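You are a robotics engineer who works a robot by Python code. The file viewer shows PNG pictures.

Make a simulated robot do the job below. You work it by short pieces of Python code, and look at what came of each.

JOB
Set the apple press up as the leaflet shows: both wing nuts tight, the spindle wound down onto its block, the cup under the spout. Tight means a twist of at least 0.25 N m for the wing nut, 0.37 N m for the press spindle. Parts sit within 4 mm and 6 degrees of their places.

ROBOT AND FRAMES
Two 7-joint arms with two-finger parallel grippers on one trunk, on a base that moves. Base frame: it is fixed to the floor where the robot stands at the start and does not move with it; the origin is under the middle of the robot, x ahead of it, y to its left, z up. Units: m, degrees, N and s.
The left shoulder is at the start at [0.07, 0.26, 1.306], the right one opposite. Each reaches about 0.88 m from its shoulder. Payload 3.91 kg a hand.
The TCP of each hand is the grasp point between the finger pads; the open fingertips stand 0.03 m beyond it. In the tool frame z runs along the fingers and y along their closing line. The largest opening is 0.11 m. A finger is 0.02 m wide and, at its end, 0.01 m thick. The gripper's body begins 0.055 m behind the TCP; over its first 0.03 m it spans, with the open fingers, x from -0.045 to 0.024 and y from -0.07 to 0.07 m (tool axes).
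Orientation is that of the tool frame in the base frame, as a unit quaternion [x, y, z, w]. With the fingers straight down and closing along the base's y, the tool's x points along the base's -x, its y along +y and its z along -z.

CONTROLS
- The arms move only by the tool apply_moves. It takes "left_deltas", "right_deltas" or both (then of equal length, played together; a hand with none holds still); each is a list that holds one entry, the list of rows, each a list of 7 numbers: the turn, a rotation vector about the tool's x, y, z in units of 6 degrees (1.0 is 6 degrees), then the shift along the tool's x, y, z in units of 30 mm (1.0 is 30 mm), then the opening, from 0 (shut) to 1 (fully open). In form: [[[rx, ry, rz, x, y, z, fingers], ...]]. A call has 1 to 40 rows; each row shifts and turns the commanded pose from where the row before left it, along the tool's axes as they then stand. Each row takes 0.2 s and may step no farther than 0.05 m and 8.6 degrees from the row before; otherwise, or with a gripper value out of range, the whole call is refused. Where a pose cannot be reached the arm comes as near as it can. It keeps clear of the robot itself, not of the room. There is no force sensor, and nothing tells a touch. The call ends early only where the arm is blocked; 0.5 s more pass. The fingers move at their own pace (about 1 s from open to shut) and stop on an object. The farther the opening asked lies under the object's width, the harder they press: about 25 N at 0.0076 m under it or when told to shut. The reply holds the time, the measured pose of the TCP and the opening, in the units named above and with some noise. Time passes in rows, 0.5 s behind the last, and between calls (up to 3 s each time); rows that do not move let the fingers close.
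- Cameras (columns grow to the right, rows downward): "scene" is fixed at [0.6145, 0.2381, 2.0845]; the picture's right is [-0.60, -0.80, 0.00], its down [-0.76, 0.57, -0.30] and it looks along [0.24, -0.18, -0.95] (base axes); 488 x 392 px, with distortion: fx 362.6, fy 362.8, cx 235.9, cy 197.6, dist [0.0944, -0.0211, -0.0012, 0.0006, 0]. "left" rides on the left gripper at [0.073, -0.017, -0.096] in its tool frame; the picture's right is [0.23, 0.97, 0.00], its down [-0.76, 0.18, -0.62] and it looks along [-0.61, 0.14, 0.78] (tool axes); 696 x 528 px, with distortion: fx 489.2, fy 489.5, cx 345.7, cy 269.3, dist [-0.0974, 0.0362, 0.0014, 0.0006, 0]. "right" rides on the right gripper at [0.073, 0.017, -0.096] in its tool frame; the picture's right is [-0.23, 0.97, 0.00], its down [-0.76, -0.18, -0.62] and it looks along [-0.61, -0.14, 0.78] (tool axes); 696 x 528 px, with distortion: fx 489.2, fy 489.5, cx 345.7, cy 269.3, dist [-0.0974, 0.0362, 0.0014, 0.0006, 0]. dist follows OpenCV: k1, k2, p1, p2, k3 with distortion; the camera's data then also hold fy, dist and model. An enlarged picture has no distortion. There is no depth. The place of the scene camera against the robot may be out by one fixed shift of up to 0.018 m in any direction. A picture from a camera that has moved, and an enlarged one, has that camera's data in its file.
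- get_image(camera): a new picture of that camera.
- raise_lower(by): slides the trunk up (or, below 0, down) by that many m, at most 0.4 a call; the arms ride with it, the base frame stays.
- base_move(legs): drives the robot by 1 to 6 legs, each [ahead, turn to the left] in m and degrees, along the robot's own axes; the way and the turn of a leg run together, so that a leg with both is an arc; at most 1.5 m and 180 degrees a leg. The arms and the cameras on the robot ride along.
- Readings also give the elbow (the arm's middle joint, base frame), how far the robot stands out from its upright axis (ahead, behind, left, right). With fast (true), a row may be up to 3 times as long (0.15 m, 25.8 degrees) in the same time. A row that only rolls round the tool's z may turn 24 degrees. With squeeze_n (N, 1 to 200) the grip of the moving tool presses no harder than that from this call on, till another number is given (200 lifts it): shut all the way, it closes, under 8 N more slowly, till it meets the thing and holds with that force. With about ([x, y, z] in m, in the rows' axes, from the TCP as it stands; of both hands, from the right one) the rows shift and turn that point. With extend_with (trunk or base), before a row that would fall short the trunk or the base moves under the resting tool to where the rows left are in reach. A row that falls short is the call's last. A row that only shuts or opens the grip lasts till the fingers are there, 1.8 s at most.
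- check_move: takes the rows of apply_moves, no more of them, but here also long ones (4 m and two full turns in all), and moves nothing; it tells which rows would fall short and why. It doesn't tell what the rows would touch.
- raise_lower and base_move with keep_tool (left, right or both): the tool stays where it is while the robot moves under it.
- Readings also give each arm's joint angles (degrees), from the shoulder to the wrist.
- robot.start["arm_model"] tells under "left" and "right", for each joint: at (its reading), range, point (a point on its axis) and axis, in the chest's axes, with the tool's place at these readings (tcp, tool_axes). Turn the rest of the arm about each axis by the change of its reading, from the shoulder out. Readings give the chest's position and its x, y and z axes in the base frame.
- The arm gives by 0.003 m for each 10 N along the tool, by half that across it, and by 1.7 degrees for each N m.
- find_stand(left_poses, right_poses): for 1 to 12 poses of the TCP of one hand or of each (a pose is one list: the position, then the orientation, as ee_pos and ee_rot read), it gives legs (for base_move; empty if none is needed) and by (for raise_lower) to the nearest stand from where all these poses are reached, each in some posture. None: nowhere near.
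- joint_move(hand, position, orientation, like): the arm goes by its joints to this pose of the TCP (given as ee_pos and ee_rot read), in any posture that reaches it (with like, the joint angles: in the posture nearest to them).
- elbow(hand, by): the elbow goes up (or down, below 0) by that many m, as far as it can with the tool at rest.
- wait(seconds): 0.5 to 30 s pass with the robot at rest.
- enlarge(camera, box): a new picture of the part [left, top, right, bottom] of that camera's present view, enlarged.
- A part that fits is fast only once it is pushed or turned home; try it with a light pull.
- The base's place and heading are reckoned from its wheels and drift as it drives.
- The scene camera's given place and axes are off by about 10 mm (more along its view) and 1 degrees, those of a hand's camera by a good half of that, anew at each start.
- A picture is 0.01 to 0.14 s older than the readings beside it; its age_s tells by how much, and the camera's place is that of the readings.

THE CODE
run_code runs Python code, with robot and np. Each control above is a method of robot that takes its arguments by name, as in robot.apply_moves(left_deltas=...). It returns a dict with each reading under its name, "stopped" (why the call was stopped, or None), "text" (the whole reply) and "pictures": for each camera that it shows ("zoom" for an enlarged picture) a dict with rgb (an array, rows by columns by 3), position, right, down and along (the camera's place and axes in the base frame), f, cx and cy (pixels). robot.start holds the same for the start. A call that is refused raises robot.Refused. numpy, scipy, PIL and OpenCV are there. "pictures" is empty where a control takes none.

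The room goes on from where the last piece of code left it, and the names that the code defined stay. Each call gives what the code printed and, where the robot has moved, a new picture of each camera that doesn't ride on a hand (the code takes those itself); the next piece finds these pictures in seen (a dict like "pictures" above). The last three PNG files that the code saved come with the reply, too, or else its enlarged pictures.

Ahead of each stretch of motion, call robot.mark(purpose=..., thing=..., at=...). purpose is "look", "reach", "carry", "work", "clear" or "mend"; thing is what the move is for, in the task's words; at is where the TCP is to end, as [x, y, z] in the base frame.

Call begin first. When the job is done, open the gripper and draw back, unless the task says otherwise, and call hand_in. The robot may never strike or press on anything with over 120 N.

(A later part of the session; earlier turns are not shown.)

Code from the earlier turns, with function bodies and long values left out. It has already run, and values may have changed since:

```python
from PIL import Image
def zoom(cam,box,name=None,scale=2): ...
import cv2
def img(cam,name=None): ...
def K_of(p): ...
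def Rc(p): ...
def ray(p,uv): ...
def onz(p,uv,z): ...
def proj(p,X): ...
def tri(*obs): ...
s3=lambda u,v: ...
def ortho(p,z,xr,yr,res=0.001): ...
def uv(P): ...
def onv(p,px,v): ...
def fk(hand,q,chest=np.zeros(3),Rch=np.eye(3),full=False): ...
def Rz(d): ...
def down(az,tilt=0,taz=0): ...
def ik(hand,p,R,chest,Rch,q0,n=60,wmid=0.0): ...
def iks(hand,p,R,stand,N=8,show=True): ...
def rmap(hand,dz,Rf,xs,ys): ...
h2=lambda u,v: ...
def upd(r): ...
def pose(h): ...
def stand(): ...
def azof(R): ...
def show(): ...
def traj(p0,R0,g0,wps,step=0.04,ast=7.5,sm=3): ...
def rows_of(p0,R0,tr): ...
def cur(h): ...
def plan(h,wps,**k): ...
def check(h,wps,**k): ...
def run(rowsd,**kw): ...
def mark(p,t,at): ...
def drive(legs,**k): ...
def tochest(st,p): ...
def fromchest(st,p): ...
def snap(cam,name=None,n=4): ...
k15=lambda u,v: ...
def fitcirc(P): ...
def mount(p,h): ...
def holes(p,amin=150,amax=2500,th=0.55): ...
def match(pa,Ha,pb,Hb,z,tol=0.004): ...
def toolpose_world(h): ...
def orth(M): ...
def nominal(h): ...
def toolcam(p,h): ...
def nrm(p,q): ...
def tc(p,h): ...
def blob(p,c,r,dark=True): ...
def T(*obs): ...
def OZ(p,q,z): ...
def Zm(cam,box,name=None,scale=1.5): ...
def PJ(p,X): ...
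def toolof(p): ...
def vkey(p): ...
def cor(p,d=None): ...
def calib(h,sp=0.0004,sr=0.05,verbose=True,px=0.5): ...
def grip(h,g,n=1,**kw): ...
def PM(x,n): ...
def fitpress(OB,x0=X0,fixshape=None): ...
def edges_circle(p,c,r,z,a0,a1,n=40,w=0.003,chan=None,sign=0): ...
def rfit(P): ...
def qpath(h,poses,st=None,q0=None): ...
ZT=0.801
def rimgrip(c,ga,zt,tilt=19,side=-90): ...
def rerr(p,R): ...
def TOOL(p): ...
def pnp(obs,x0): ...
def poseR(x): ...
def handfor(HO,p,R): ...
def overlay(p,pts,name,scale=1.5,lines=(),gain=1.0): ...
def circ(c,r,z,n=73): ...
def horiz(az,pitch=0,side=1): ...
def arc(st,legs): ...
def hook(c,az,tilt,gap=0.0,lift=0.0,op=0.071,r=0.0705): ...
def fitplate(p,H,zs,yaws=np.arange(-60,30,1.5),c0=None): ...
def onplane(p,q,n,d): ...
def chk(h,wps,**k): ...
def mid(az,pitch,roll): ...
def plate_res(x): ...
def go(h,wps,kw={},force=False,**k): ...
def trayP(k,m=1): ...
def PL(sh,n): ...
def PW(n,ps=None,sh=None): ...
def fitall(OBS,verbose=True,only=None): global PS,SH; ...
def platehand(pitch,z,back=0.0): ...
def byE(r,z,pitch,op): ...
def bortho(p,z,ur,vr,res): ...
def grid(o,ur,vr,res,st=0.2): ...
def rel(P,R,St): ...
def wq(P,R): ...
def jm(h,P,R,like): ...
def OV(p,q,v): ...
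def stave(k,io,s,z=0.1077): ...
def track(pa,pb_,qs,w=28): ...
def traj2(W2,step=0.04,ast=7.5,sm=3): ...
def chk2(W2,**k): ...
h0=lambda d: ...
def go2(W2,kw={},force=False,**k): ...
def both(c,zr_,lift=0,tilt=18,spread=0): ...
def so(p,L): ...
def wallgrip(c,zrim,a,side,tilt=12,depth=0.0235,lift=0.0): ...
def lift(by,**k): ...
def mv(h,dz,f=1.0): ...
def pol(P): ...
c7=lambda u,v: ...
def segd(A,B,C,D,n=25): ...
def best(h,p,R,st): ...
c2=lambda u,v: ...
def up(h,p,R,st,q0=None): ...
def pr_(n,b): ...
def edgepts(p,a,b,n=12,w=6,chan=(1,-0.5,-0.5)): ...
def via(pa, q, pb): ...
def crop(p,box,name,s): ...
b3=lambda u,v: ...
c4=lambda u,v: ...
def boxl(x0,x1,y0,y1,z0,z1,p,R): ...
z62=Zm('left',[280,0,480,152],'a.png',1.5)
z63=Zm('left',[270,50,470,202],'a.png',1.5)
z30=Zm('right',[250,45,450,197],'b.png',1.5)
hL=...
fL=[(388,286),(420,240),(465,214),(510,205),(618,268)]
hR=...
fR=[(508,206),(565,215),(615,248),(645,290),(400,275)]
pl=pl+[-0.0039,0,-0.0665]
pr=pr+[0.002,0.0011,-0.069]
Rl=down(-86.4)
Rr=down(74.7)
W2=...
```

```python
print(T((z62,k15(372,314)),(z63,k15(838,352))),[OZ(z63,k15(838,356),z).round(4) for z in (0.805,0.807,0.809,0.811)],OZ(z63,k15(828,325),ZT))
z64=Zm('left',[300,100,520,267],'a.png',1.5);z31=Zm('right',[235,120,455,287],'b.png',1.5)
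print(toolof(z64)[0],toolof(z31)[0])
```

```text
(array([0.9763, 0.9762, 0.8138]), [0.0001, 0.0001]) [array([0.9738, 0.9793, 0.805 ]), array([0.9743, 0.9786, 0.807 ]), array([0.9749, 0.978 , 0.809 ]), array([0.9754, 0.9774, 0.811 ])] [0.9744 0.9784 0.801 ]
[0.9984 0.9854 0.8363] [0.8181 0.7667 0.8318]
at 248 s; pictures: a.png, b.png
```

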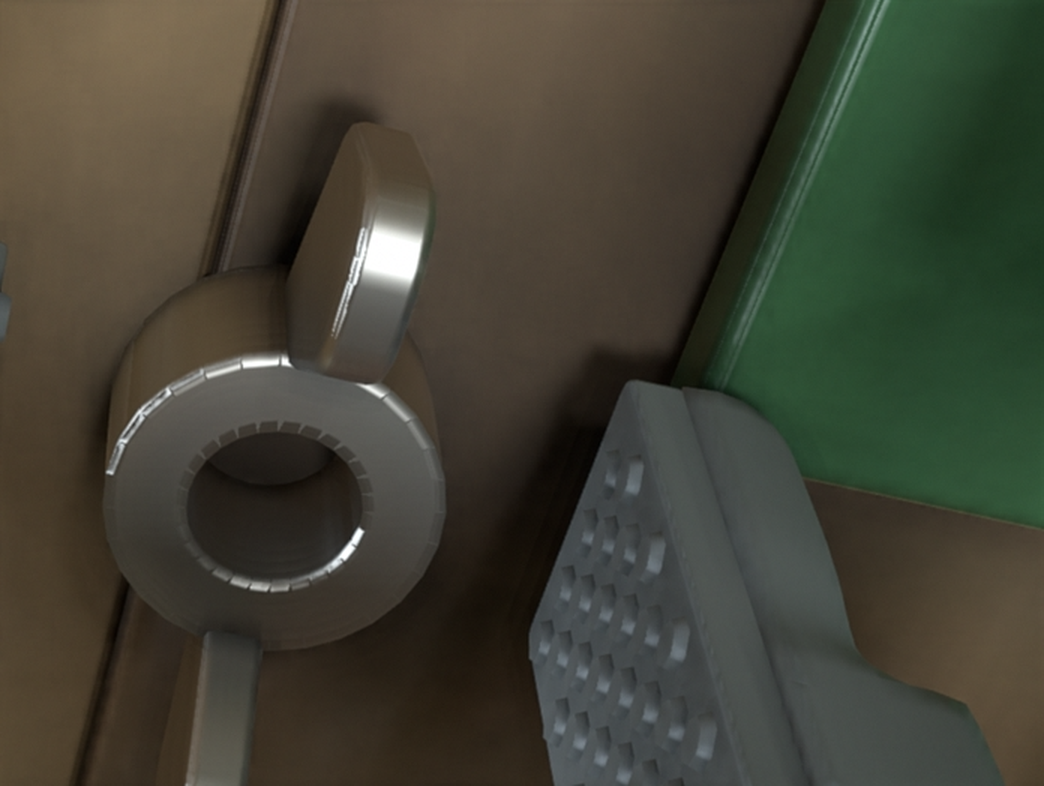

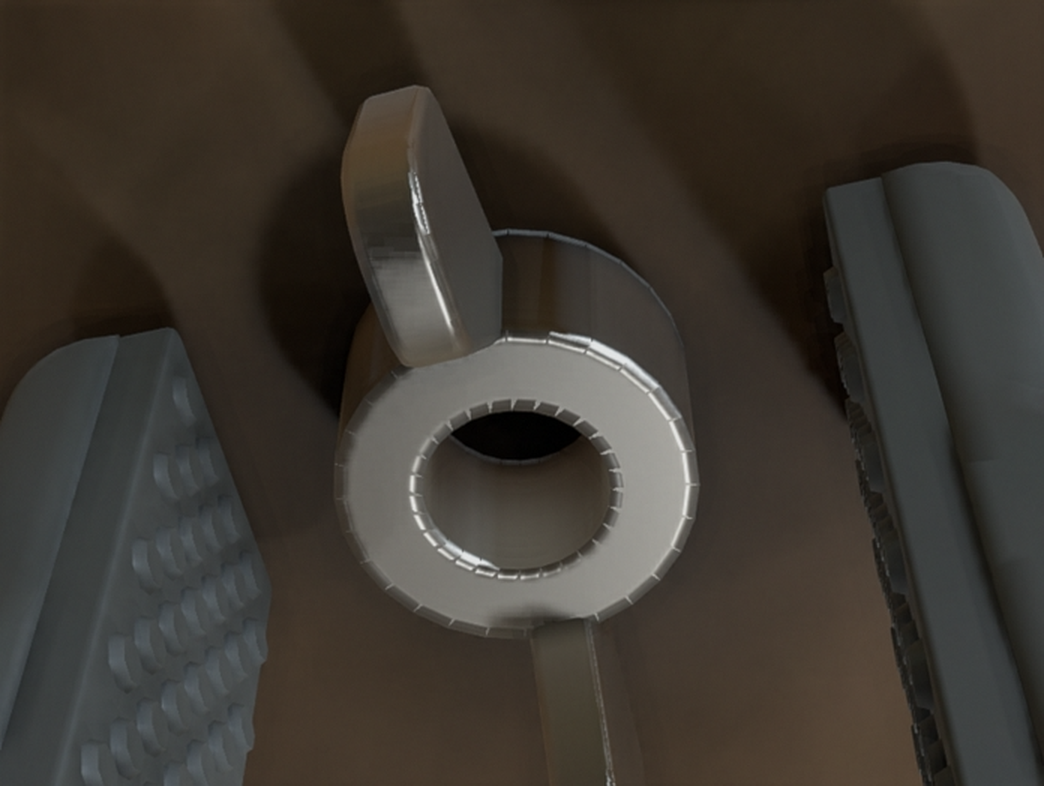

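```python
hL2=[(104,500),(122,572),(170,622),(262,650),(340,640),(400,602),(440,540),(444,490),(425,425),(245,355),(165,392),(120,440)]
hR2=[(335,465),(345,540),(385,585),(450,628),(528,638),(632,603),(682,550),(699,485),(683,420),(645,375),(590,340),(365,400)]
def nutfit(p,pts,r=0.0103):
    tp=TOOL(p);ds=np.linspace(0.0,0.04,41);F=[fitcirc([onz(tp,k15(*q),d) for q in pts]) for d in ds];d=np.interp(r,[f[1] for f in F],ds);f=fitcirc([onz(tp,k15(*q),d) for q in pts]);return np.r_[f[0],d],f[2]
print(nutfit(z64,hL2),nutfit(z31,hR2))
run({'left':[[0,0,0,0,0,0,0.215]]*2,'right':[[0,0,0,0,0,0,0.0]]*2});show()
L65=snap('left','l.png',1);R32=snap('right','r.png',1)
```

```text
(array([-0.0006, -0.0006,  0.0238]), np.float64(7.763293266277399e-05)) (array([ 0.0002, -0.0007,  0.02  ]), np.float64(9.38030319170645e-05))
left [0.9943 0.9852 0.8378] az -86.48 z [-0.0155 -0.0017 -0.9999] open 0.025 [69.5, 11.4, -127.6, 57.9, -44.8, 3.4, -114.9] elbow [0.88 1.11 1.27]
right [0.8177 0.7669 0.8313] az 74.49 z [ 0.0071 -0.0012 -1.    ] open 0.0198 [66.0, -2.7, -127.4, 78.8, -50.4, -17.3, -88.2] elbow [0.81 0.59 1.25]
stand [ 0.4355  0.8496 -6.85    1.417 ] t 248.9 stopped None
at 249 s; pictures: scene, l.png, r.png
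```

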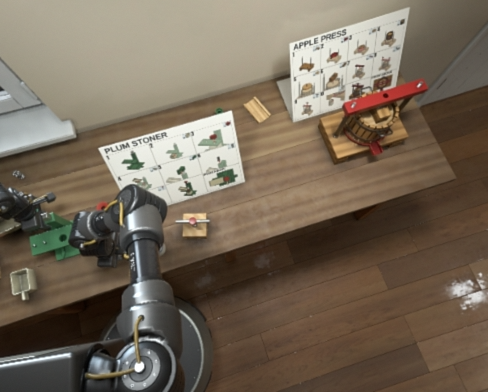

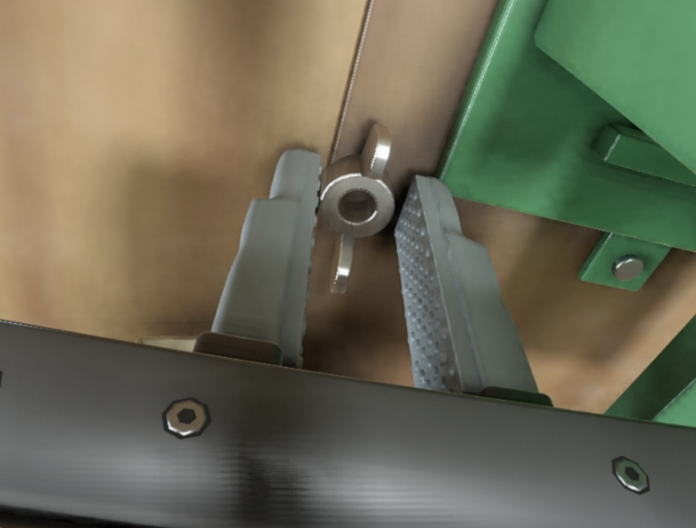

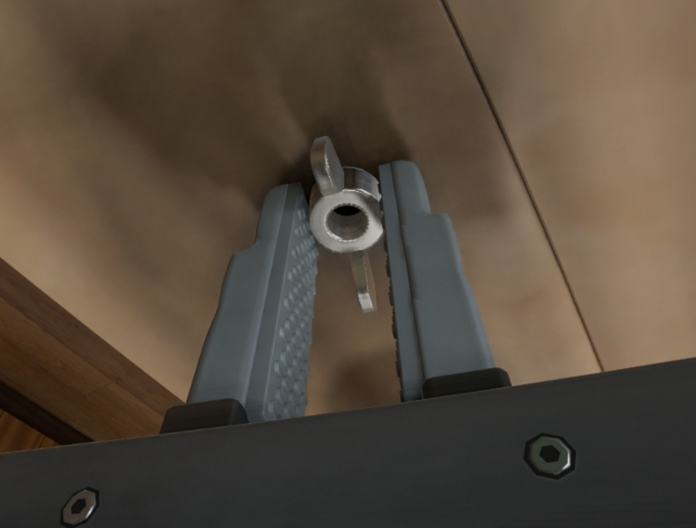

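```python
p,R=cur('left');print(p);tg=np.array([1.0015,0.9858,0.8325]);mark('mend','wing nut',tg)
go('left',[((p[0],p[1],0.8405),R,0.215,0.004),((tg[0],tg[1],0.8405),R,0.215,0.003),(tg,R,0.215,0.004)],sm=2);show()
L66=snap('left','l.png',1)
```

```text
[0.9981 0.986  0.8335]
err mm [1.9 0.1 0.1] deg [0.   0.   0.08] open 0.0235
left [1.0034 0.9859 0.8326] az -86.32 z [ 0.  0. -1.] open 0.0235 [69.1, 10.9, -127.9, 56.1, -44.1, 3.3, -115.3] elbow [0.89 1.1  1.27]
right [0.8194 0.7664 0.834 ] az 74.49 z [ 0.0057  0.0002 -1.    ] open 0.0198 [66.0, -2.7, -127.4, 79.0, -50.5, -17.3, -88.1] elbow [0.81 0.58 1.25]
stand [ 0.4355  0.8495 -6.85    1.4172] t 250.4 stopped None
at 250 s; pictures: scene, l.png
```

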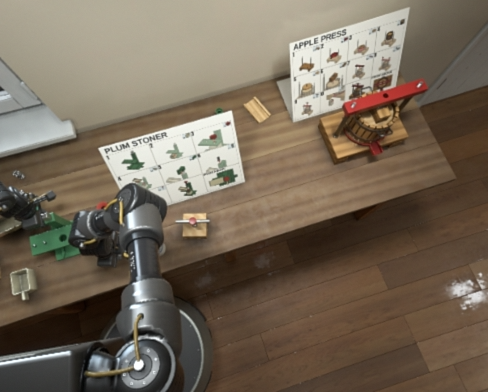

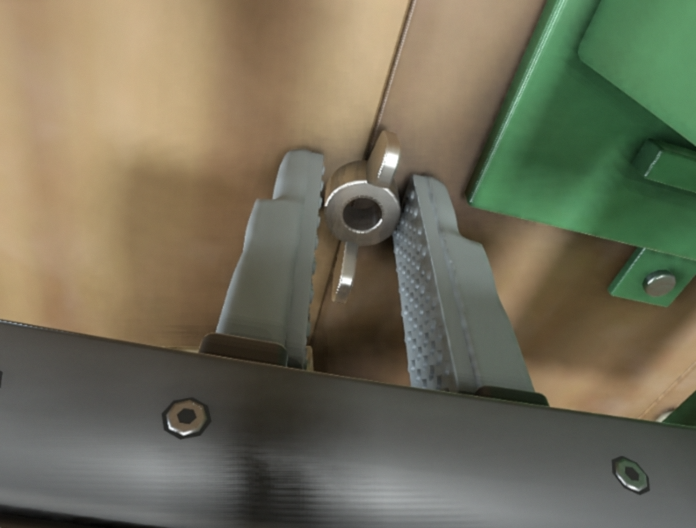

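```python
mark('reach','wing nut',tg);grip('left',0.0)
L67=snap('left',None,1)
s=stand();PL_=fromchest(s,(0.548,0.104,1.16));PR_=fromchest(s,(0.61,-0.24,1.16));print(PL_,PR_)
pl,Rl=cur('left');pr,Rr=cur('right');h=s[2]
W2={'left':[(pl+[0,0,0.03],Rl,0.0,0.02),(pl+[0.002,0,0.11],Rl,0.0),((1.0,0.94,1.06),down(35),0.0),(PL_,down(170+h),0.0)],
    'right':[(pr+[0,0,0.03],Rr,0.0,0.02),(pr+[0,-0.01,0.11],down(85),0.0),((0.88,0.67,1.09),down(105),0.0),(PR_,down(132+h),0.0)]}
tr=traj2(W2,ast=17);rows={k:rows_of(*cur(k),tr[k]) for k in tr};print(len(rows['left']),robot.check_move(left_deltas=[rows['left']],right_deltas=[rows['right']])['text'])
qpath('left',[w[:2] for w in W2['left']]);qpath('right',[w[:2] for w in W2['right']])
```

```text
opening 0.0201
[0.992  0.8874 1.16  ] [1.0125 0.5384 1.16  ]
21 every row is in reach
[1.002 0.986 0.862] e 0.0000 [  68.   16. -113.   61.  -55.   -5. -122.] elb [0.88 1.13 1.27] j5 [1.01 0.99 1.13]
[1.004 0.986 0.942] e 0.0000 [  75.   21. -108.   75.  -64.   -7. -115.] elb [0.9  1.16 1.32] j5 [1.01 0.99 1.21]
[1.   0.94 1.06] e 0.0000 [  88.   18. -107.   86.  -73.   -0.   20.] elb [0.91 1.15 1.4 ] j5 [1.   0.94 1.33]
[0.992 0.887 1.16 ] e 0.0000 [ 101.   12. -108.   89.  -75.   11.  157.] elb [0.91 1.1  1.48] j5 [0.98 0.89 1.43]
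[0.819 0.767 0.861] e 0.0000 [  62.    3. -112.   82.  -63.  -25.  -92.] elb [0.8  0.55 1.23] j5 [0.85 0.76 1.12]
[0.819 0.757 0.941] e 0.0000 [  73.    4. -113.   98.  -68.  -20.  -89.] elb [0.83 0.54 1.3 ] j5 [0.85 0.75 1.2 ]
[0.88 0.67 1.09] e 0.0000 [  97.   16. -114.  109.  -67.   -1. -110.] elb [0.83 0.46 1.45] j5 [0.88 0.67 1.36]
[1.013 0.538 1.16 ] e 0.0000 [ 108.   20. -128.   80.  -62.   22. -162.] elb [0.81 0.43 1.51] j5 [0.99 0.56 1.42]
at 251 s; pictures: scene
```

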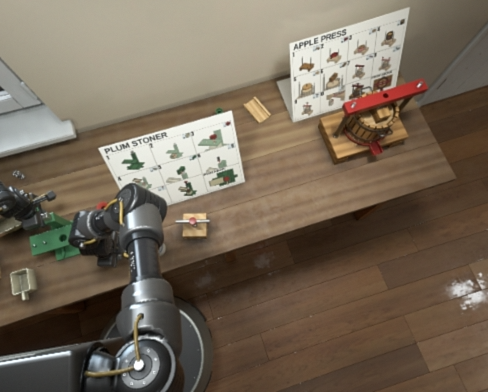

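```python
mark('carry','wing nut',PL_);go2(W2,kw={'fast':True},ast=17);show()
L68=snap('left','l.png',1);R33=snap('right','r.png',1)
```

```text
left err mm [ 1.3 -1.8 -0.7] deg [0.   0.   0.01] open 0.0201
right err mm [-0.7  0.9 -0.6] deg [ 0.11 -0.04 -0.16] open 0.0198
left [0.9932 0.8856 1.1593] az 163.16 z [ 0.  0. -1.] open 0.0201 [103.2, 11.4, -110.9, 89.6, -71.9, 12.9, 158.3] elbow [0.91 1.1  1.49]
right [1.0118 0.5393 1.1594] az 124.99 z [ 0.0006  0.0019 -1.    ] open 0.0198 [108.8, 19.7, -128.2, 80.3, -61.4, 22.5, -161.8] elbow [0.81 0.44 1.51]
stand [ 0.4355  0.8495 -6.85    1.4149] t 256.3 stopped None
at 256 s; pictures: scene, l.png, r.png
```

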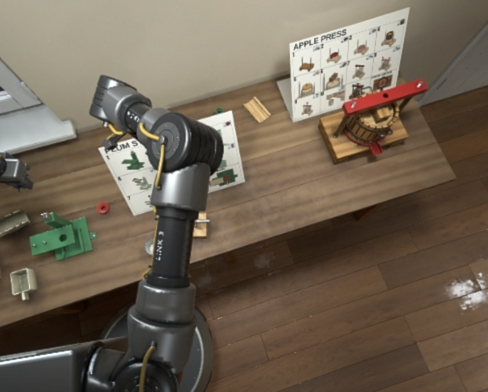

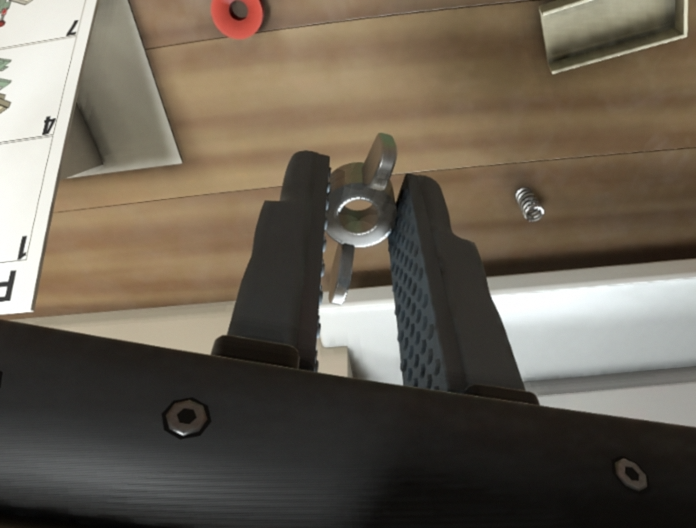

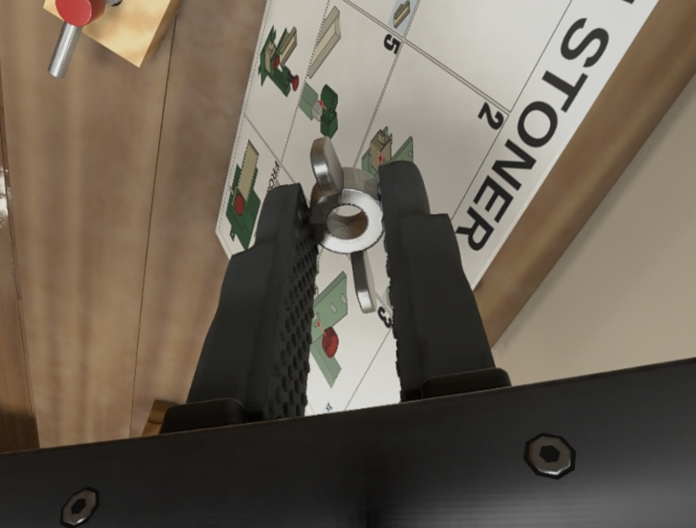

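```python
legs=[(0,-78.7),(0.903,0),(0,74.6)];St=arc(stand(),legs);print(np.round(St,3))
mark('carry','wing nut',fromchest(St,(0.548,0.104,1.16)))
drive(legs)
L69=snap('left','l.png',1);R34=snap('right','r.png',1)
```

```text
[  0.506  -0.051 -10.95    1.415]
left [ 1.0524 -0.0487  1.1605] az 158.66 z [ 0.     0.002 -1.   ] open 0.0201 [103.1, 11.4, -110.7, 89.6, -72.1, 12.9, 158.2] elbow [0.99 0.17 1.49]
right [ 1.0438 -0.3969  1.1597] az 120.98 z [ 0.0007  0.0019 -1.    ] open 0.0198 [108.8, 19.8, -128.3, 80.2, -61.3, 22.6, -162.4] elbow [ 0.83 -0.48  1.51]
stand [  0.495   -0.0389 -11.65     1.4155] t 268.3 stopped None
at 268 s; pictures: scene, l.png, r.png
```

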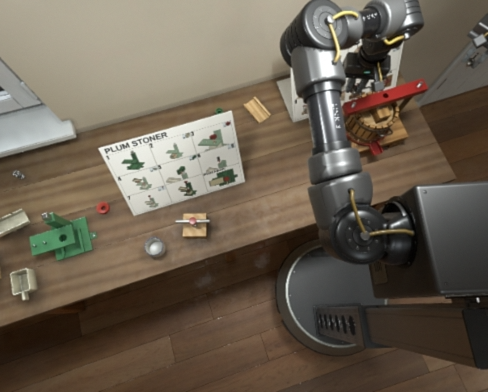

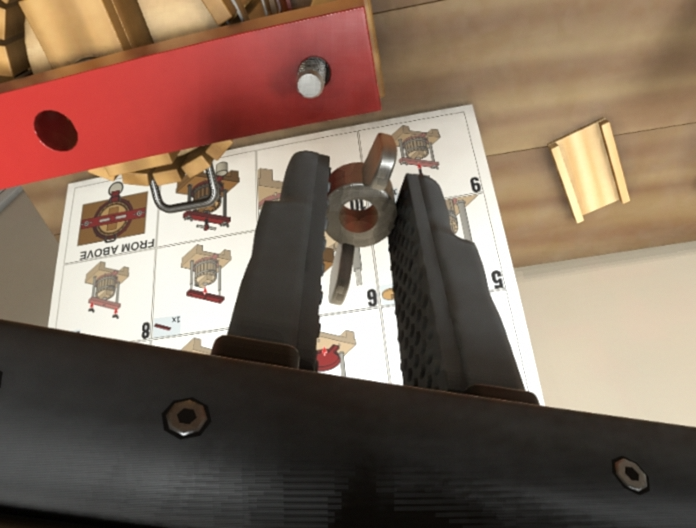

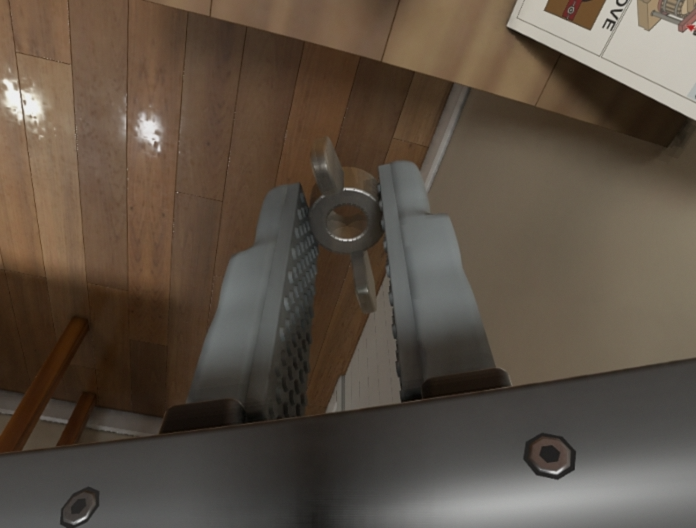

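```python
z69s=Zm('left',[250,30,380,129],'a.png',1.5);z69n=Zm('left',[250,125,480,310],'b.png',1.5);z69p=Zm('left',[45,160,185,266],None)
Image.fromarray(z69p['rgb'][::-1,::-1]).resize((1044,792),Image.LANCZOS).save('c.png');z69h=Zm('left',[0,85,120,176],None)
z69q=Zm('left',[150,150,290,256],None)
```

```text
at 268 s; pictures: a.png, b.png, c.png
```

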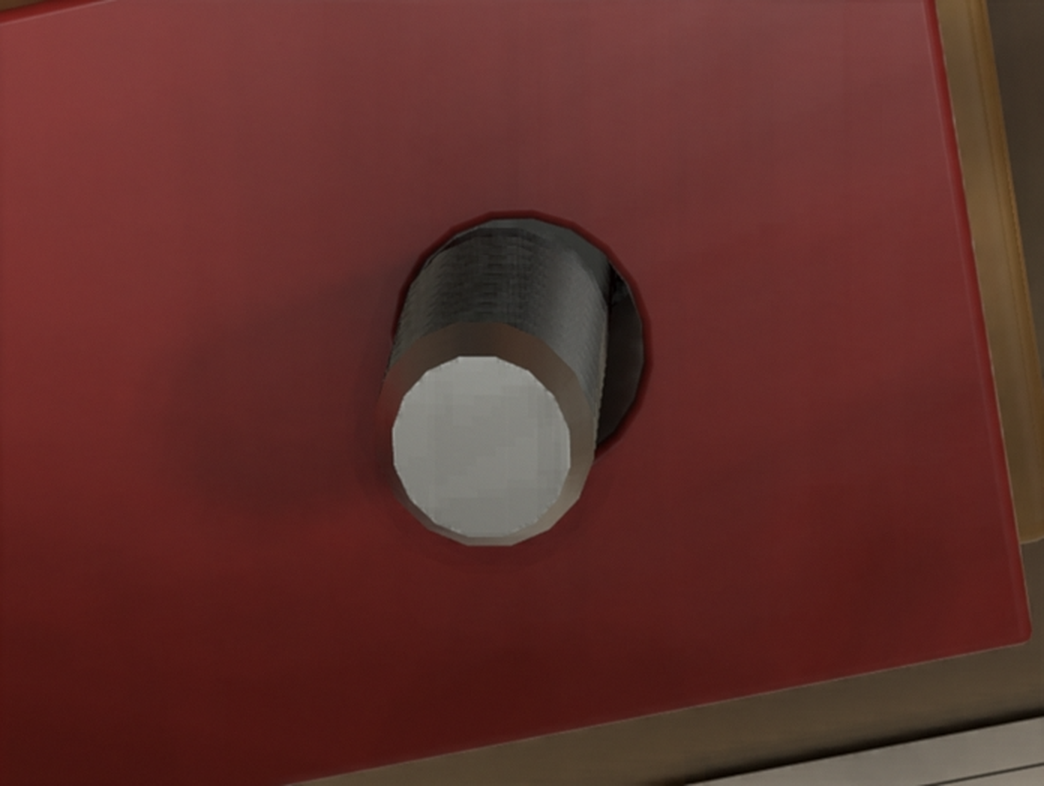

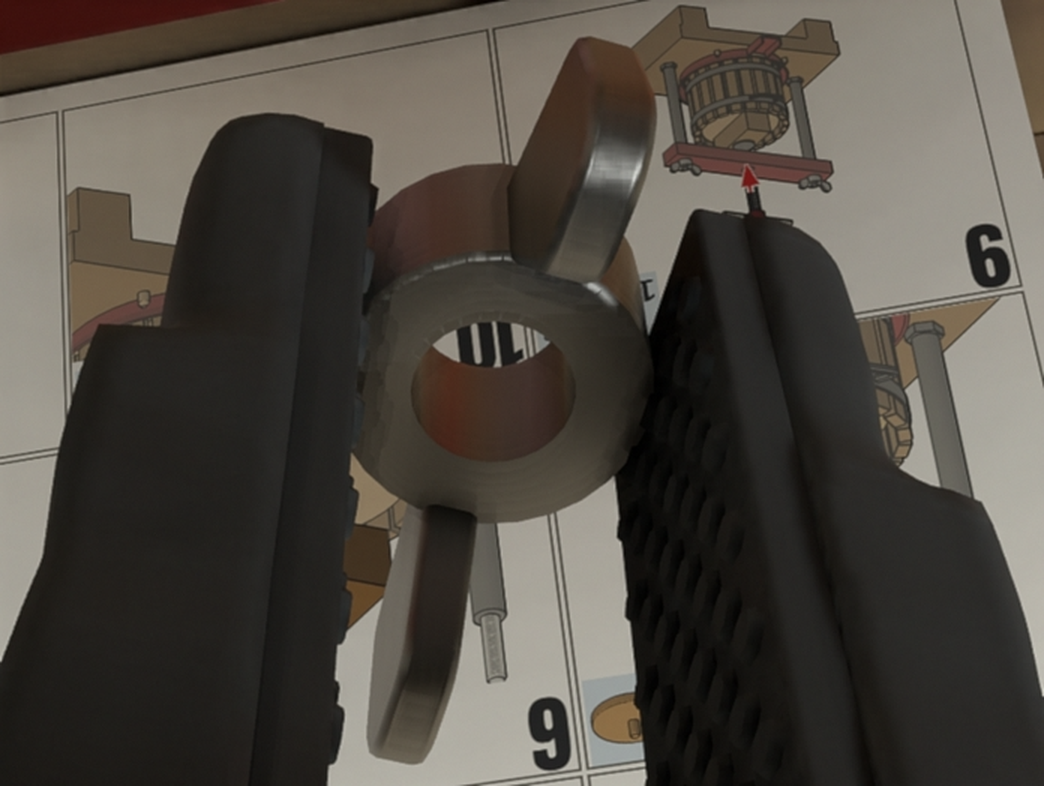

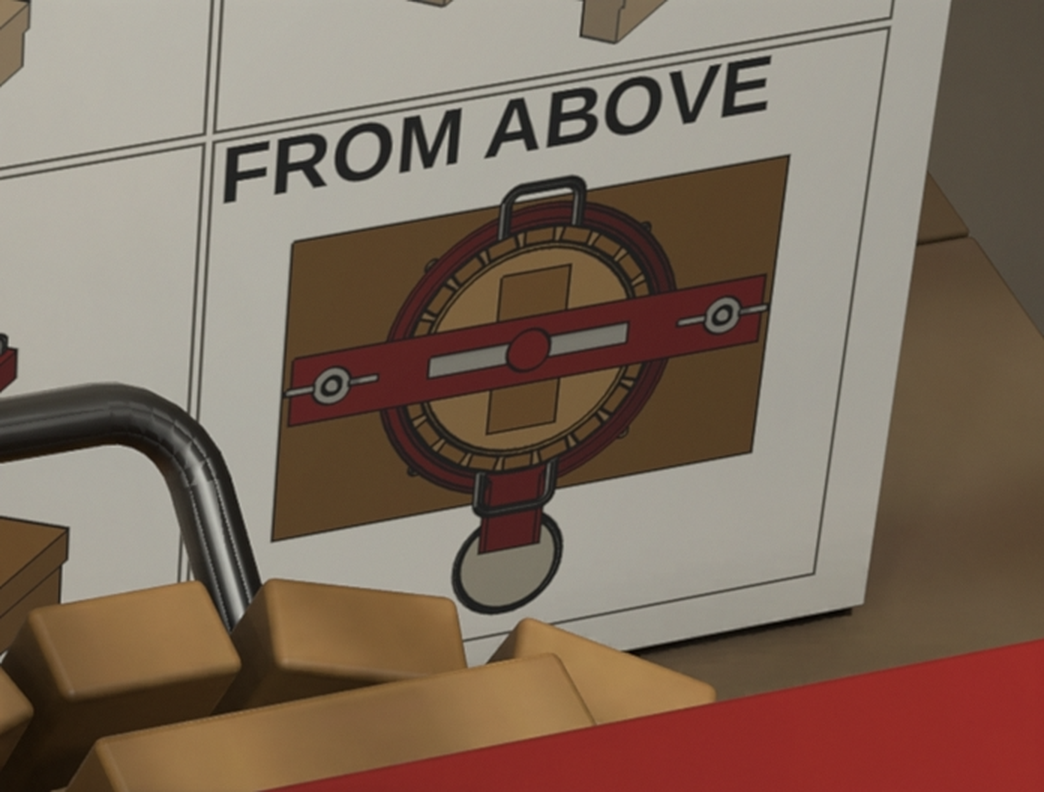

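```python
Hm=cv2.getPerspectiveTransform(np.float32([(293,242),(790,155),(751,451),(272,541)]),np.float32([(0.0848,0.1329),(0.0848,-0.1329),(-0.0848,-0.1329),(-0.0848,0.1329)]))
hp_=lambda Q:cv2.perspectiveTransform(np.float32(Q)[None],Hm)[0]
print('cup',fitcirc(hp_([(452,578),(458,555),(470,537),(456,597),(470,610),(492,614),(520,608),(545,590),(559,565),(563,545),(558,527)])),'spout tip',hp_([(479,554),(540,543)]),'nuts',hp_([(331,385),(722,315)]),'T',hp_([(429,369),(627,332),(528,350)]),'block',hp_([(501,278),(571,264),(556,421),(487,434)]))
st=[(392,440),(402,399),(424,370),(458,356),(495,356),(531,370),(556,397),(570,432),(568,470),(535,525),(475,538),(412,498)]
for z in (1.084,1.0865,1.089): print(z,fitcirc([OZ(z69s,k15(*q),z) for q in st]))
print('hole',fitcirc([OZ(z69s,k15(*q),1.069) for q in [(392,335),(405,285),(440,240),(490,214),(545,214),(600,245),(638,295),(651,350),(638,410),(605,450)]]),'centre hole',OZ(L69,(56,130),1.069))
a,b=OZ(L69,(0,189),1.069),OZ(L69,(381,109),1.069);print('bar yaw',np.degrees(np.arctan2(*(b-a)[1::-1])))
hn=[(353,450),(385,490),(420,508),(500,522),(560,510),(610,475),(645,420),(650,370),(640,325),(490,252),(430,263),(385,285)]
print('nut',nutfit(z69n,hn))
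tp=TOOL(z69n)
for d in (0.018,0.019,0.02,0.021): print(d,fitcirc([onz(tp,k15(*q),d) for q in [(411,385),(425,350),(450,328),(490,318),(535,328),(565,355),(576,392),(562,430),(530,455),(490,462),(450,450),(420,422)]]),fitcirc([onz(tp,k15(*q),d+0.012) for q in [(372,212),(410,183),(460,166),(510,165),(632,250)]]))
```

```text
cup (array([-0.1252, -0.0003]), np.float64(0.030845624352951226), np.float64(0.00031726483421391967)) spout tip [[-0.1163  0.0165]
 [-0.1167 -0.0176]] nuts [[ 0.0003  0.1069]
 [-0.0003 -0.1062]] T [[-0.0007  0.0541]
 [-0.0001 -0.0537]
 [-0.0001  0.0004]] block [[ 0.044   0.0193]
 [ 0.0449 -0.0184]
 [-0.0449 -0.0193]
 [-0.045   0.0186]]
1.084 (array([ 1.0352, -0.062 ]), np.float64(0.004077118908021749), np.float64(4.941558632832885e-05))
1.0865 (array([ 1.0345, -0.0617]), np.float64(0.004017056795307124), np.float64(4.868762018751175e-05))
1.089 (array([ 1.0337, -0.0614]), np.float64(0.0039569946825905415), np.float64(4.795965404676706e-05))
hole (array([ 1.0354, -0.0611]), np.float64(0.0062336027383031335), np.float64(4.287601602793353e-05)) centre hole [ 1.0407 -0.1694  1.069 ]
bar yaw 93.17562487860393
nut (array([-0.0013, -0.0003,  0.0201]), np.float64(0.00011428205646581567))
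0.018 (array([ 0.0001, -0.0006]), np.float64(0.005293252845786288), np.float64(6.703928285988827e-05)) (array([-0.0005, -0.0007]), np.float64(0.010442628621556675), np.float64(1.329923269432666e-05))
0.019 (array([-0.0005, -0.0004]), np.float64(0.005340980294715953), np.float64(6.764375312462079e-05)) (array([-0.0011, -0.0005]), np.float64(0.010527593083505768), np.float64(1.3407439372085343e-05))
0.02 (array([-0.0011, -0.0003]), np.float64(0.005388707743645623), np.float64(6.824822338935208e-05)) (array([-0.0016, -0.0004]), np.float64(0.010612557545455203), np.float64(1.3515646049841965e-05))
0.021 (array([-0.0017, -0.0001]), np.float64(0.005436435192575286), np.float64(6.885269365408167e-05)) (array([-0.0022, -0.0002]), np.float64(0.010697522007404626), np.float64(1.362385272760192e-05))
at 268 s; pictures: none, as the robot has not moved
```

```python
SL=np.array([1.0345,-0.0617]);NL=np.array([-0.0009,-0.0004,0]);R=down(167)
tl=SL-(R@NL)[:2];print(tl,toolof(z69s)[0],cur('left')[0])
mark('carry','wing nut',(*tl,1.116))
go('left',[((*tl,1.14),R,0.0,0.015),((*tl,1.126),R,0.0,0.01)]);show()
L70=snap('left','l.png',1);z70=Zm('left',[250,60,480,235],'a.png',1.5)
```

```text
[ 1.0337 -0.0611] [ 1.0539 -0.0476  1.1609] [ 1.0524 -0.0487  1.1605]
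err mm [ 1.6 -0.5 -1.1] deg [ 0.12 -0.11  0.14] open 0.0201
left [ 1.0353 -0.0617  1.1249] az 167.14 z [ 0.0019  0.0021 -1.    ] open 0.0201 [98.5, 9.9, -109.7, 90.6, -71.8, 8.2, 169.4] elbow [0.99 0.16 1.46]
right [ 1.0437 -0.3966  1.1599] az 120.98 z [ 0.0007  0.0019 -1.    ] open 0.0198 [108.8, 19.8, -128.3, 80.2, -61.3, 22.6, -162.4] elbow [ 0.83 -0.48  1.51]
stand [  0.495   -0.0389 -11.65     1.4139] t 270.0 stopped None
at 270 s; pictures: scene, l.png, a.png
```

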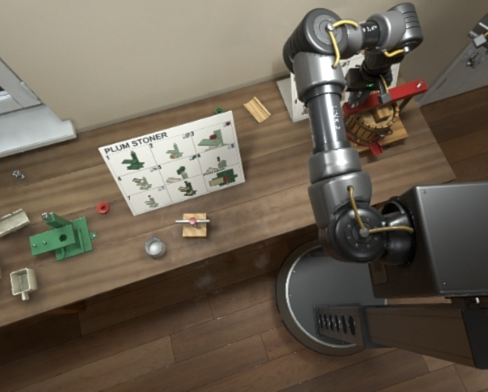

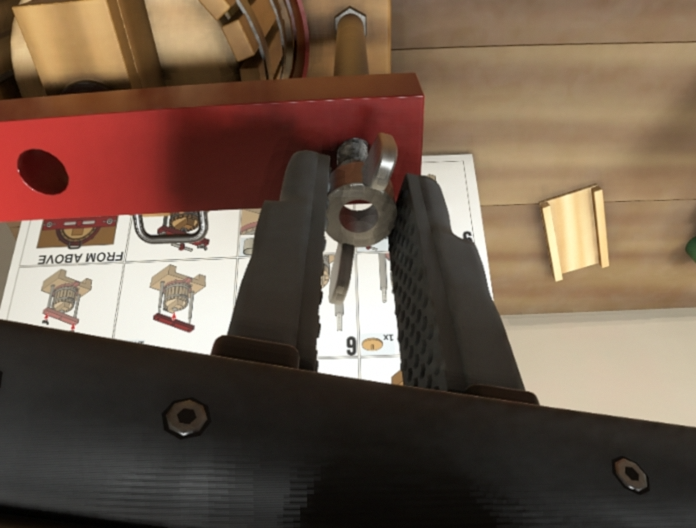

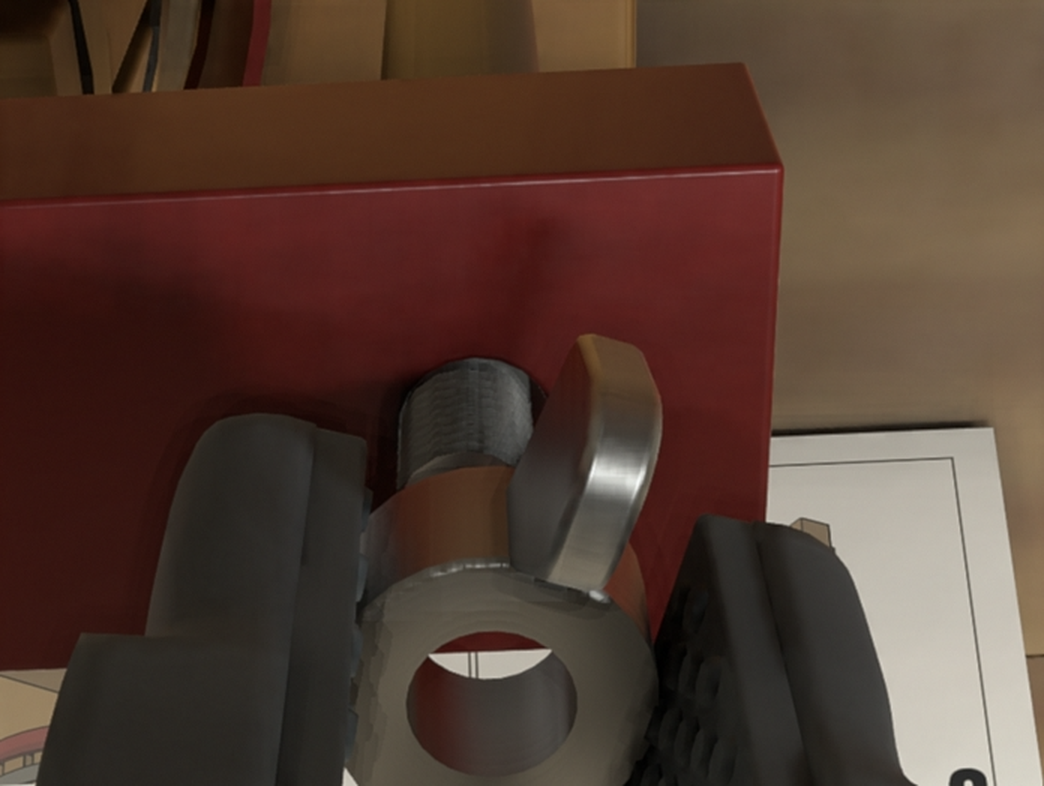

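```python
tp=TOOL(z70);tL70=TOOL(L70)
for d in (0.054,0.056,0.058):
    f0,f1=onz(tp,k15(0,203),d),onz(tp,k15(781,166),d);bk=onz(tp,k15(490,651),d);t=(f1-f0)/np.linalg.norm(f1-f0);n=np.cross(t,[0,0,1]);e=onz(tp,k15(768,500),d)
    hc=fitcirc([onz(tp,k15(*q),d) for q in [(399,425),(402,402),(418,378),(445,362),(478,357),(510,364),(535,381),(548,398)]])
    ch=[onz(tp,k15(*q),d-0.0165) for q in [(412,474),(440,458),(470,452),(500,458),(515,467)]]
    print(d,'w %.4f'%abs((bk-f0)@n),'hole',hc[0],'%.4f'%hc[1],'centre hole',onz(tL70,(42,171),d).round(4),'dist %.4f'%np.linalg.norm(onz(tL70,(42,171),d)[:2]-hc[0]),'chamfer',fitcirc(ch)[:2],'front x',max(c[0] for c in ch).round(4),'sides',onz(tp,k15(397,470),d-0.0145).round(4),onz(tp,k15(533,420),d-0.006).round(4))
print(toolof(z70)[0],'world hole',fitcirc([OZ(z70,k15(*q),1.069) for q in [(399,425),(402,402),(418,378),(445,362),(478,357),(510,364),(535,381),(548,398)]]))
overlay(z70,[],'a.png',1.5,[circ(SL,0.005,1.0855),circ(SL,0.005,1.069),circ((1.0354,-0.0611),0.006,1.069)],gain=1.5)
```

```text
0.054 w 0.0372 hole [ 0.001  -0.0016] 0.0058 centre hole [-0.0282 -0.1049  0.054 ] dist 0.1074 chamfer (array([ 0.0018, -0.0024]), np.float64(0.005205636627222488)) front x 0.0069 sides [ 0.0035 -0.0078  0.0395] [0.0054 0.0015 0.048 ]
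0.056 w 0.0377 hole [ 0.0001 -0.0014] 0.0059 centre hole [-0.0295 -0.1061  0.056 ] dist 0.1088 chamfer (array([ 0.0008, -0.0022]), np.float64(0.005285474103843761)) front x 0.006 sides [ 0.0026 -0.0076  0.0415] [0.0045 0.0017 0.05  ]
0.058 w 0.0382 hole [-0.0008 -0.0011] 0.0060 centre hole [-0.0308 -0.1073  0.058 ] dist 0.1103 chamfer (array([-0.0002, -0.0019]), np.float64(0.005365311580465088)) front x 0.0051 sides [ 0.0016 -0.0074  0.0435] [0.0037 0.002  0.052 ]
[ 1.0354 -0.0599  1.1242] world hole (array([ 1.0347, -0.0612]), np.float64(0.0058431028637886805), np.float64(7.53022896337988e-05))
at 270 s; pictures: a.png
```

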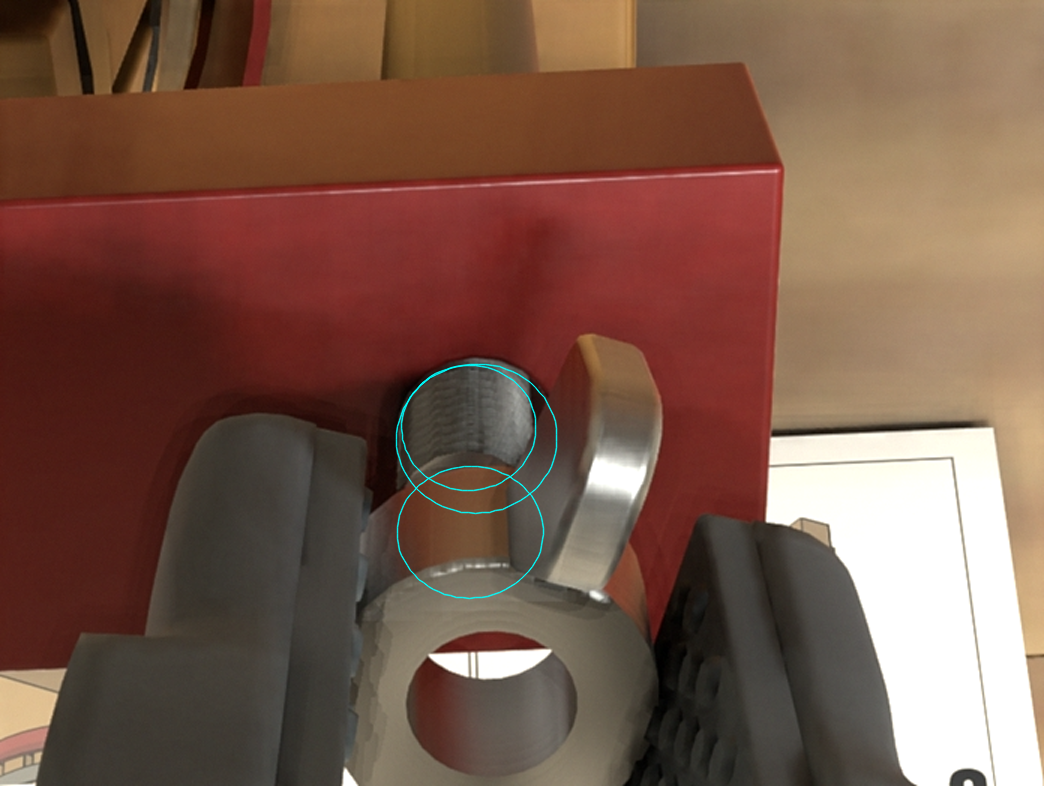

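```python
p,R=cur('left');d=R@np.array([0.0017,-0.0018,0])
go('left',[(p+d-[0,0,0.004],R,0.0,0.003)],sm=2)
z71=Zm('left',[250,60,480,235],'a.png',1.5);print(toolof(z71)[0])
```

```text
err mm [ 1.4  0.8 -0.3] deg [ 0.12 -0.11  0.14] open 0.0201
[ 1.0335 -0.0624  1.1223]
at 271 s; pictures: scene, a.png
```

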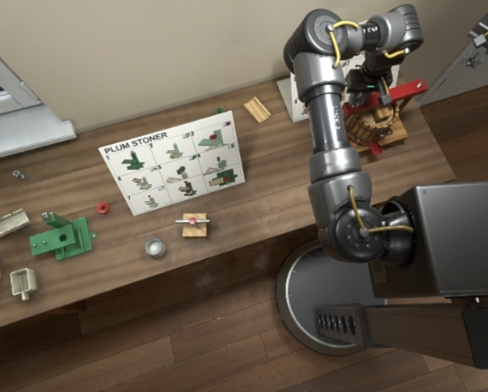

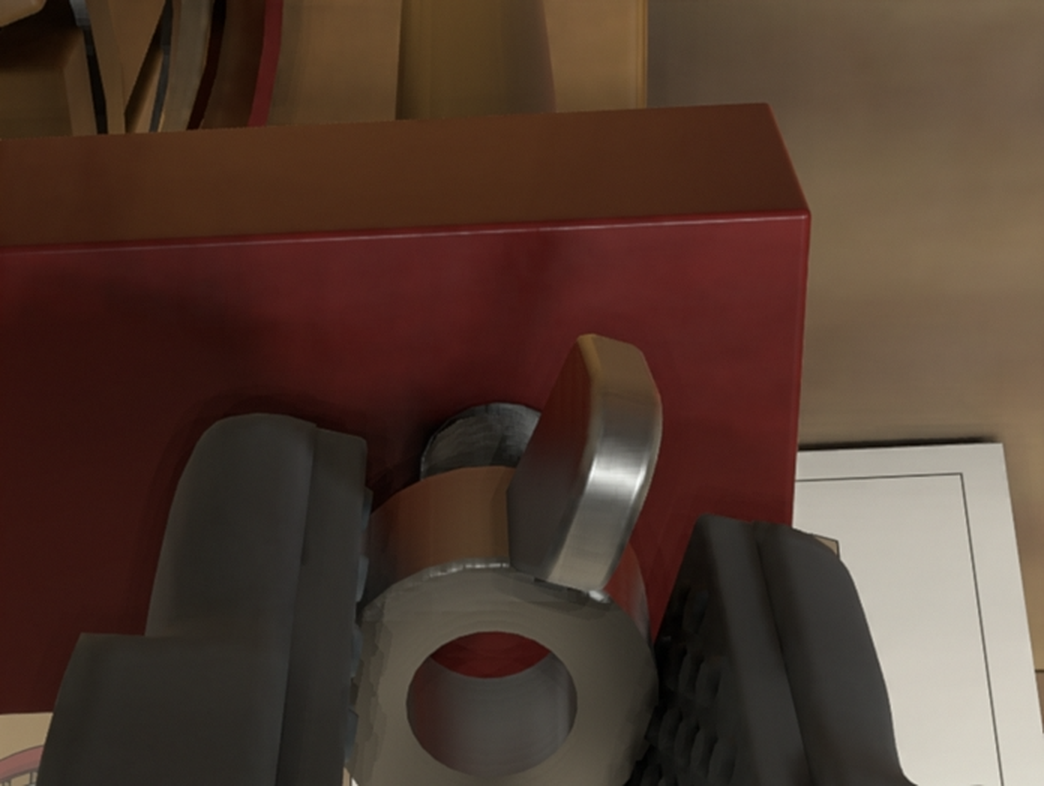

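```python
def barw(p,f0,f1,bk,d):
    tp=TOOL(p);a,b,c=[onz(tp,k15(*q),d) for q in(f0,f1,bk)];t=(b-a)/np.linalg.norm(b-a);return abs((c-a)@np.cross(t,[0,0,1]))
w0=barw(z70,(0,203),(781,166),(20,669),0.056);c0=onz(TOOL(z70),k15(781,166),0.056);b0=onz(TOOL(z70),k15(743,64),0.078)
for d in (0.051,0.052,0.053):
    c=onz(TOOL(z71),k15(810,214),d);b=onz(TOOL(z71),k15(767,104),d+0.022)
    print(d,'w %.4f vs %.4f'%(barw(z71,(0,252),(810,214),(20,713),d),w0),'stud',(np.array([0.0008,-0.0022,0])+c-c0).round(4),(np.array([0.0008,-0.0022,0])+b-b0).round(4))
```

```text
0.051 w 0.0371 vs 0.0377 stud [-0.0004 -0.0004 -0.005 ] [-0.0003 -0.0005 -0.005 ]
0.052 w 0.0374 vs 0.0377 stud [-0.0007 -0.0001 -0.004 ] [-0.0006 -0.0003 -0.004 ]
0.053 w 0.0376 vs 0.0377 stud [-0.001   0.0001 -0.003 ] [-0.0008 -0.0001 -0.003 ]
at 271 s; pictures: none, as the robot has not moved
```

```python
p,R=cur('left')
go('left',[(p-[0,0,0.0075],R,0.0,0.003)],sm=2);show()
z72=Zm('left',[250,60,480,235],'a.png',1.5);print(toolof(z72)[0])
```

```text
err mm [ 1.2 -0.9 -1.3] deg [0.23 0.01 0.14] open 0.0201
left [ 1.0328 -0.0634  1.1132] az 167.14 z [-0.0002  0.004  -1.    ] open 0.0201 [97.3, 9.5, -110.0, 90.3, -71.4, 7.1, 169.4] elbow [0.99 0.16 1.45]
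right [ 1.0438 -0.3966  1.1598] az 120.98 z [ 0.0007  0.0019 -1.    ] open 0.0198 [108.8, 19.8, -128.3, 80.2, -61.3, 22.6, -162.4] elbow [ 0.83 -0.48  1.51]
stand [  0.495   -0.0389 -11.65     1.4139] t 272.1 stopped None
[ 1.0338 -0.0616  1.1137]
at 272 s; pictures: scene, a.png
```

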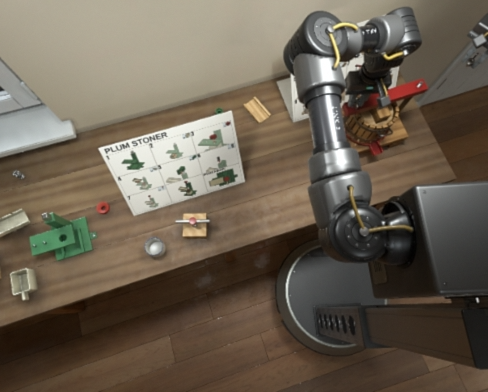

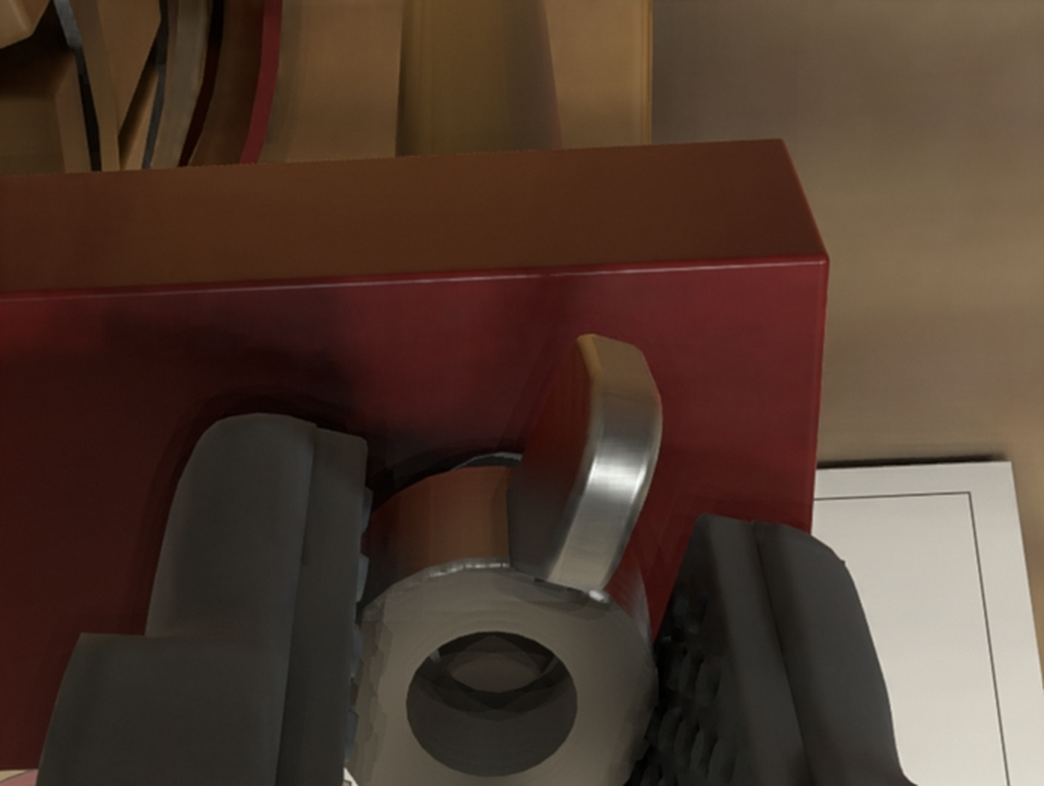

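```python
def dep(p,q):
    o,v=ray(TOOL(p),k15(*q));c=onz(TOOL(z71),k15(810,214),0.0527)
    t=(c[:2]-o[:2])@v[:2]/(v[:2]@v[:2]);return (o+v*t)[2],np.linalg.norm((o+v*t-c)[:2])
print(dep(z72,(829,258)))
p,R=cur('left')
go('left',[(p-[0,0,0.005],R,0.0,0.0025)],sm=2);show()
z73=Zm('left',[250,60,480,235],'a.png',1.5);print(toolof(z73)[0],cur('left')[0])
```

```text
(np.float64(0.04433962701243804), np.float64(0.00016681800534211737))
err mm [ 0.2 -0.5  0.9] deg [ 0.23 -0.1   0.14] open 0.0201
left [ 1.0319 -0.063   1.1104] az 167.14 z [ 0.0018  0.0041 -1.    ] open 0.0201 [96.9, 9.5, -110.1, 90.1, -71.2, 6.8, 169.4] elbow [0.99 0.16 1.45]
right [ 1.0449 -0.3954  1.161 ] az 120.98 z [ 0.0007  0.0019 -1.    ] open 0.0198 [108.8, 19.8, -128.3, 80.2, -61.3, 22.6, -162.4] elbow [ 0.83 -0.48  1.52]
stand [  0.495   -0.0389 -11.65     1.414 ] t 272.9 stopped None
[ 1.0316 -0.0616  1.1102] [ 1.0317 -0.0625  1.1095]
at 273 s; pictures: scene, a.png
```

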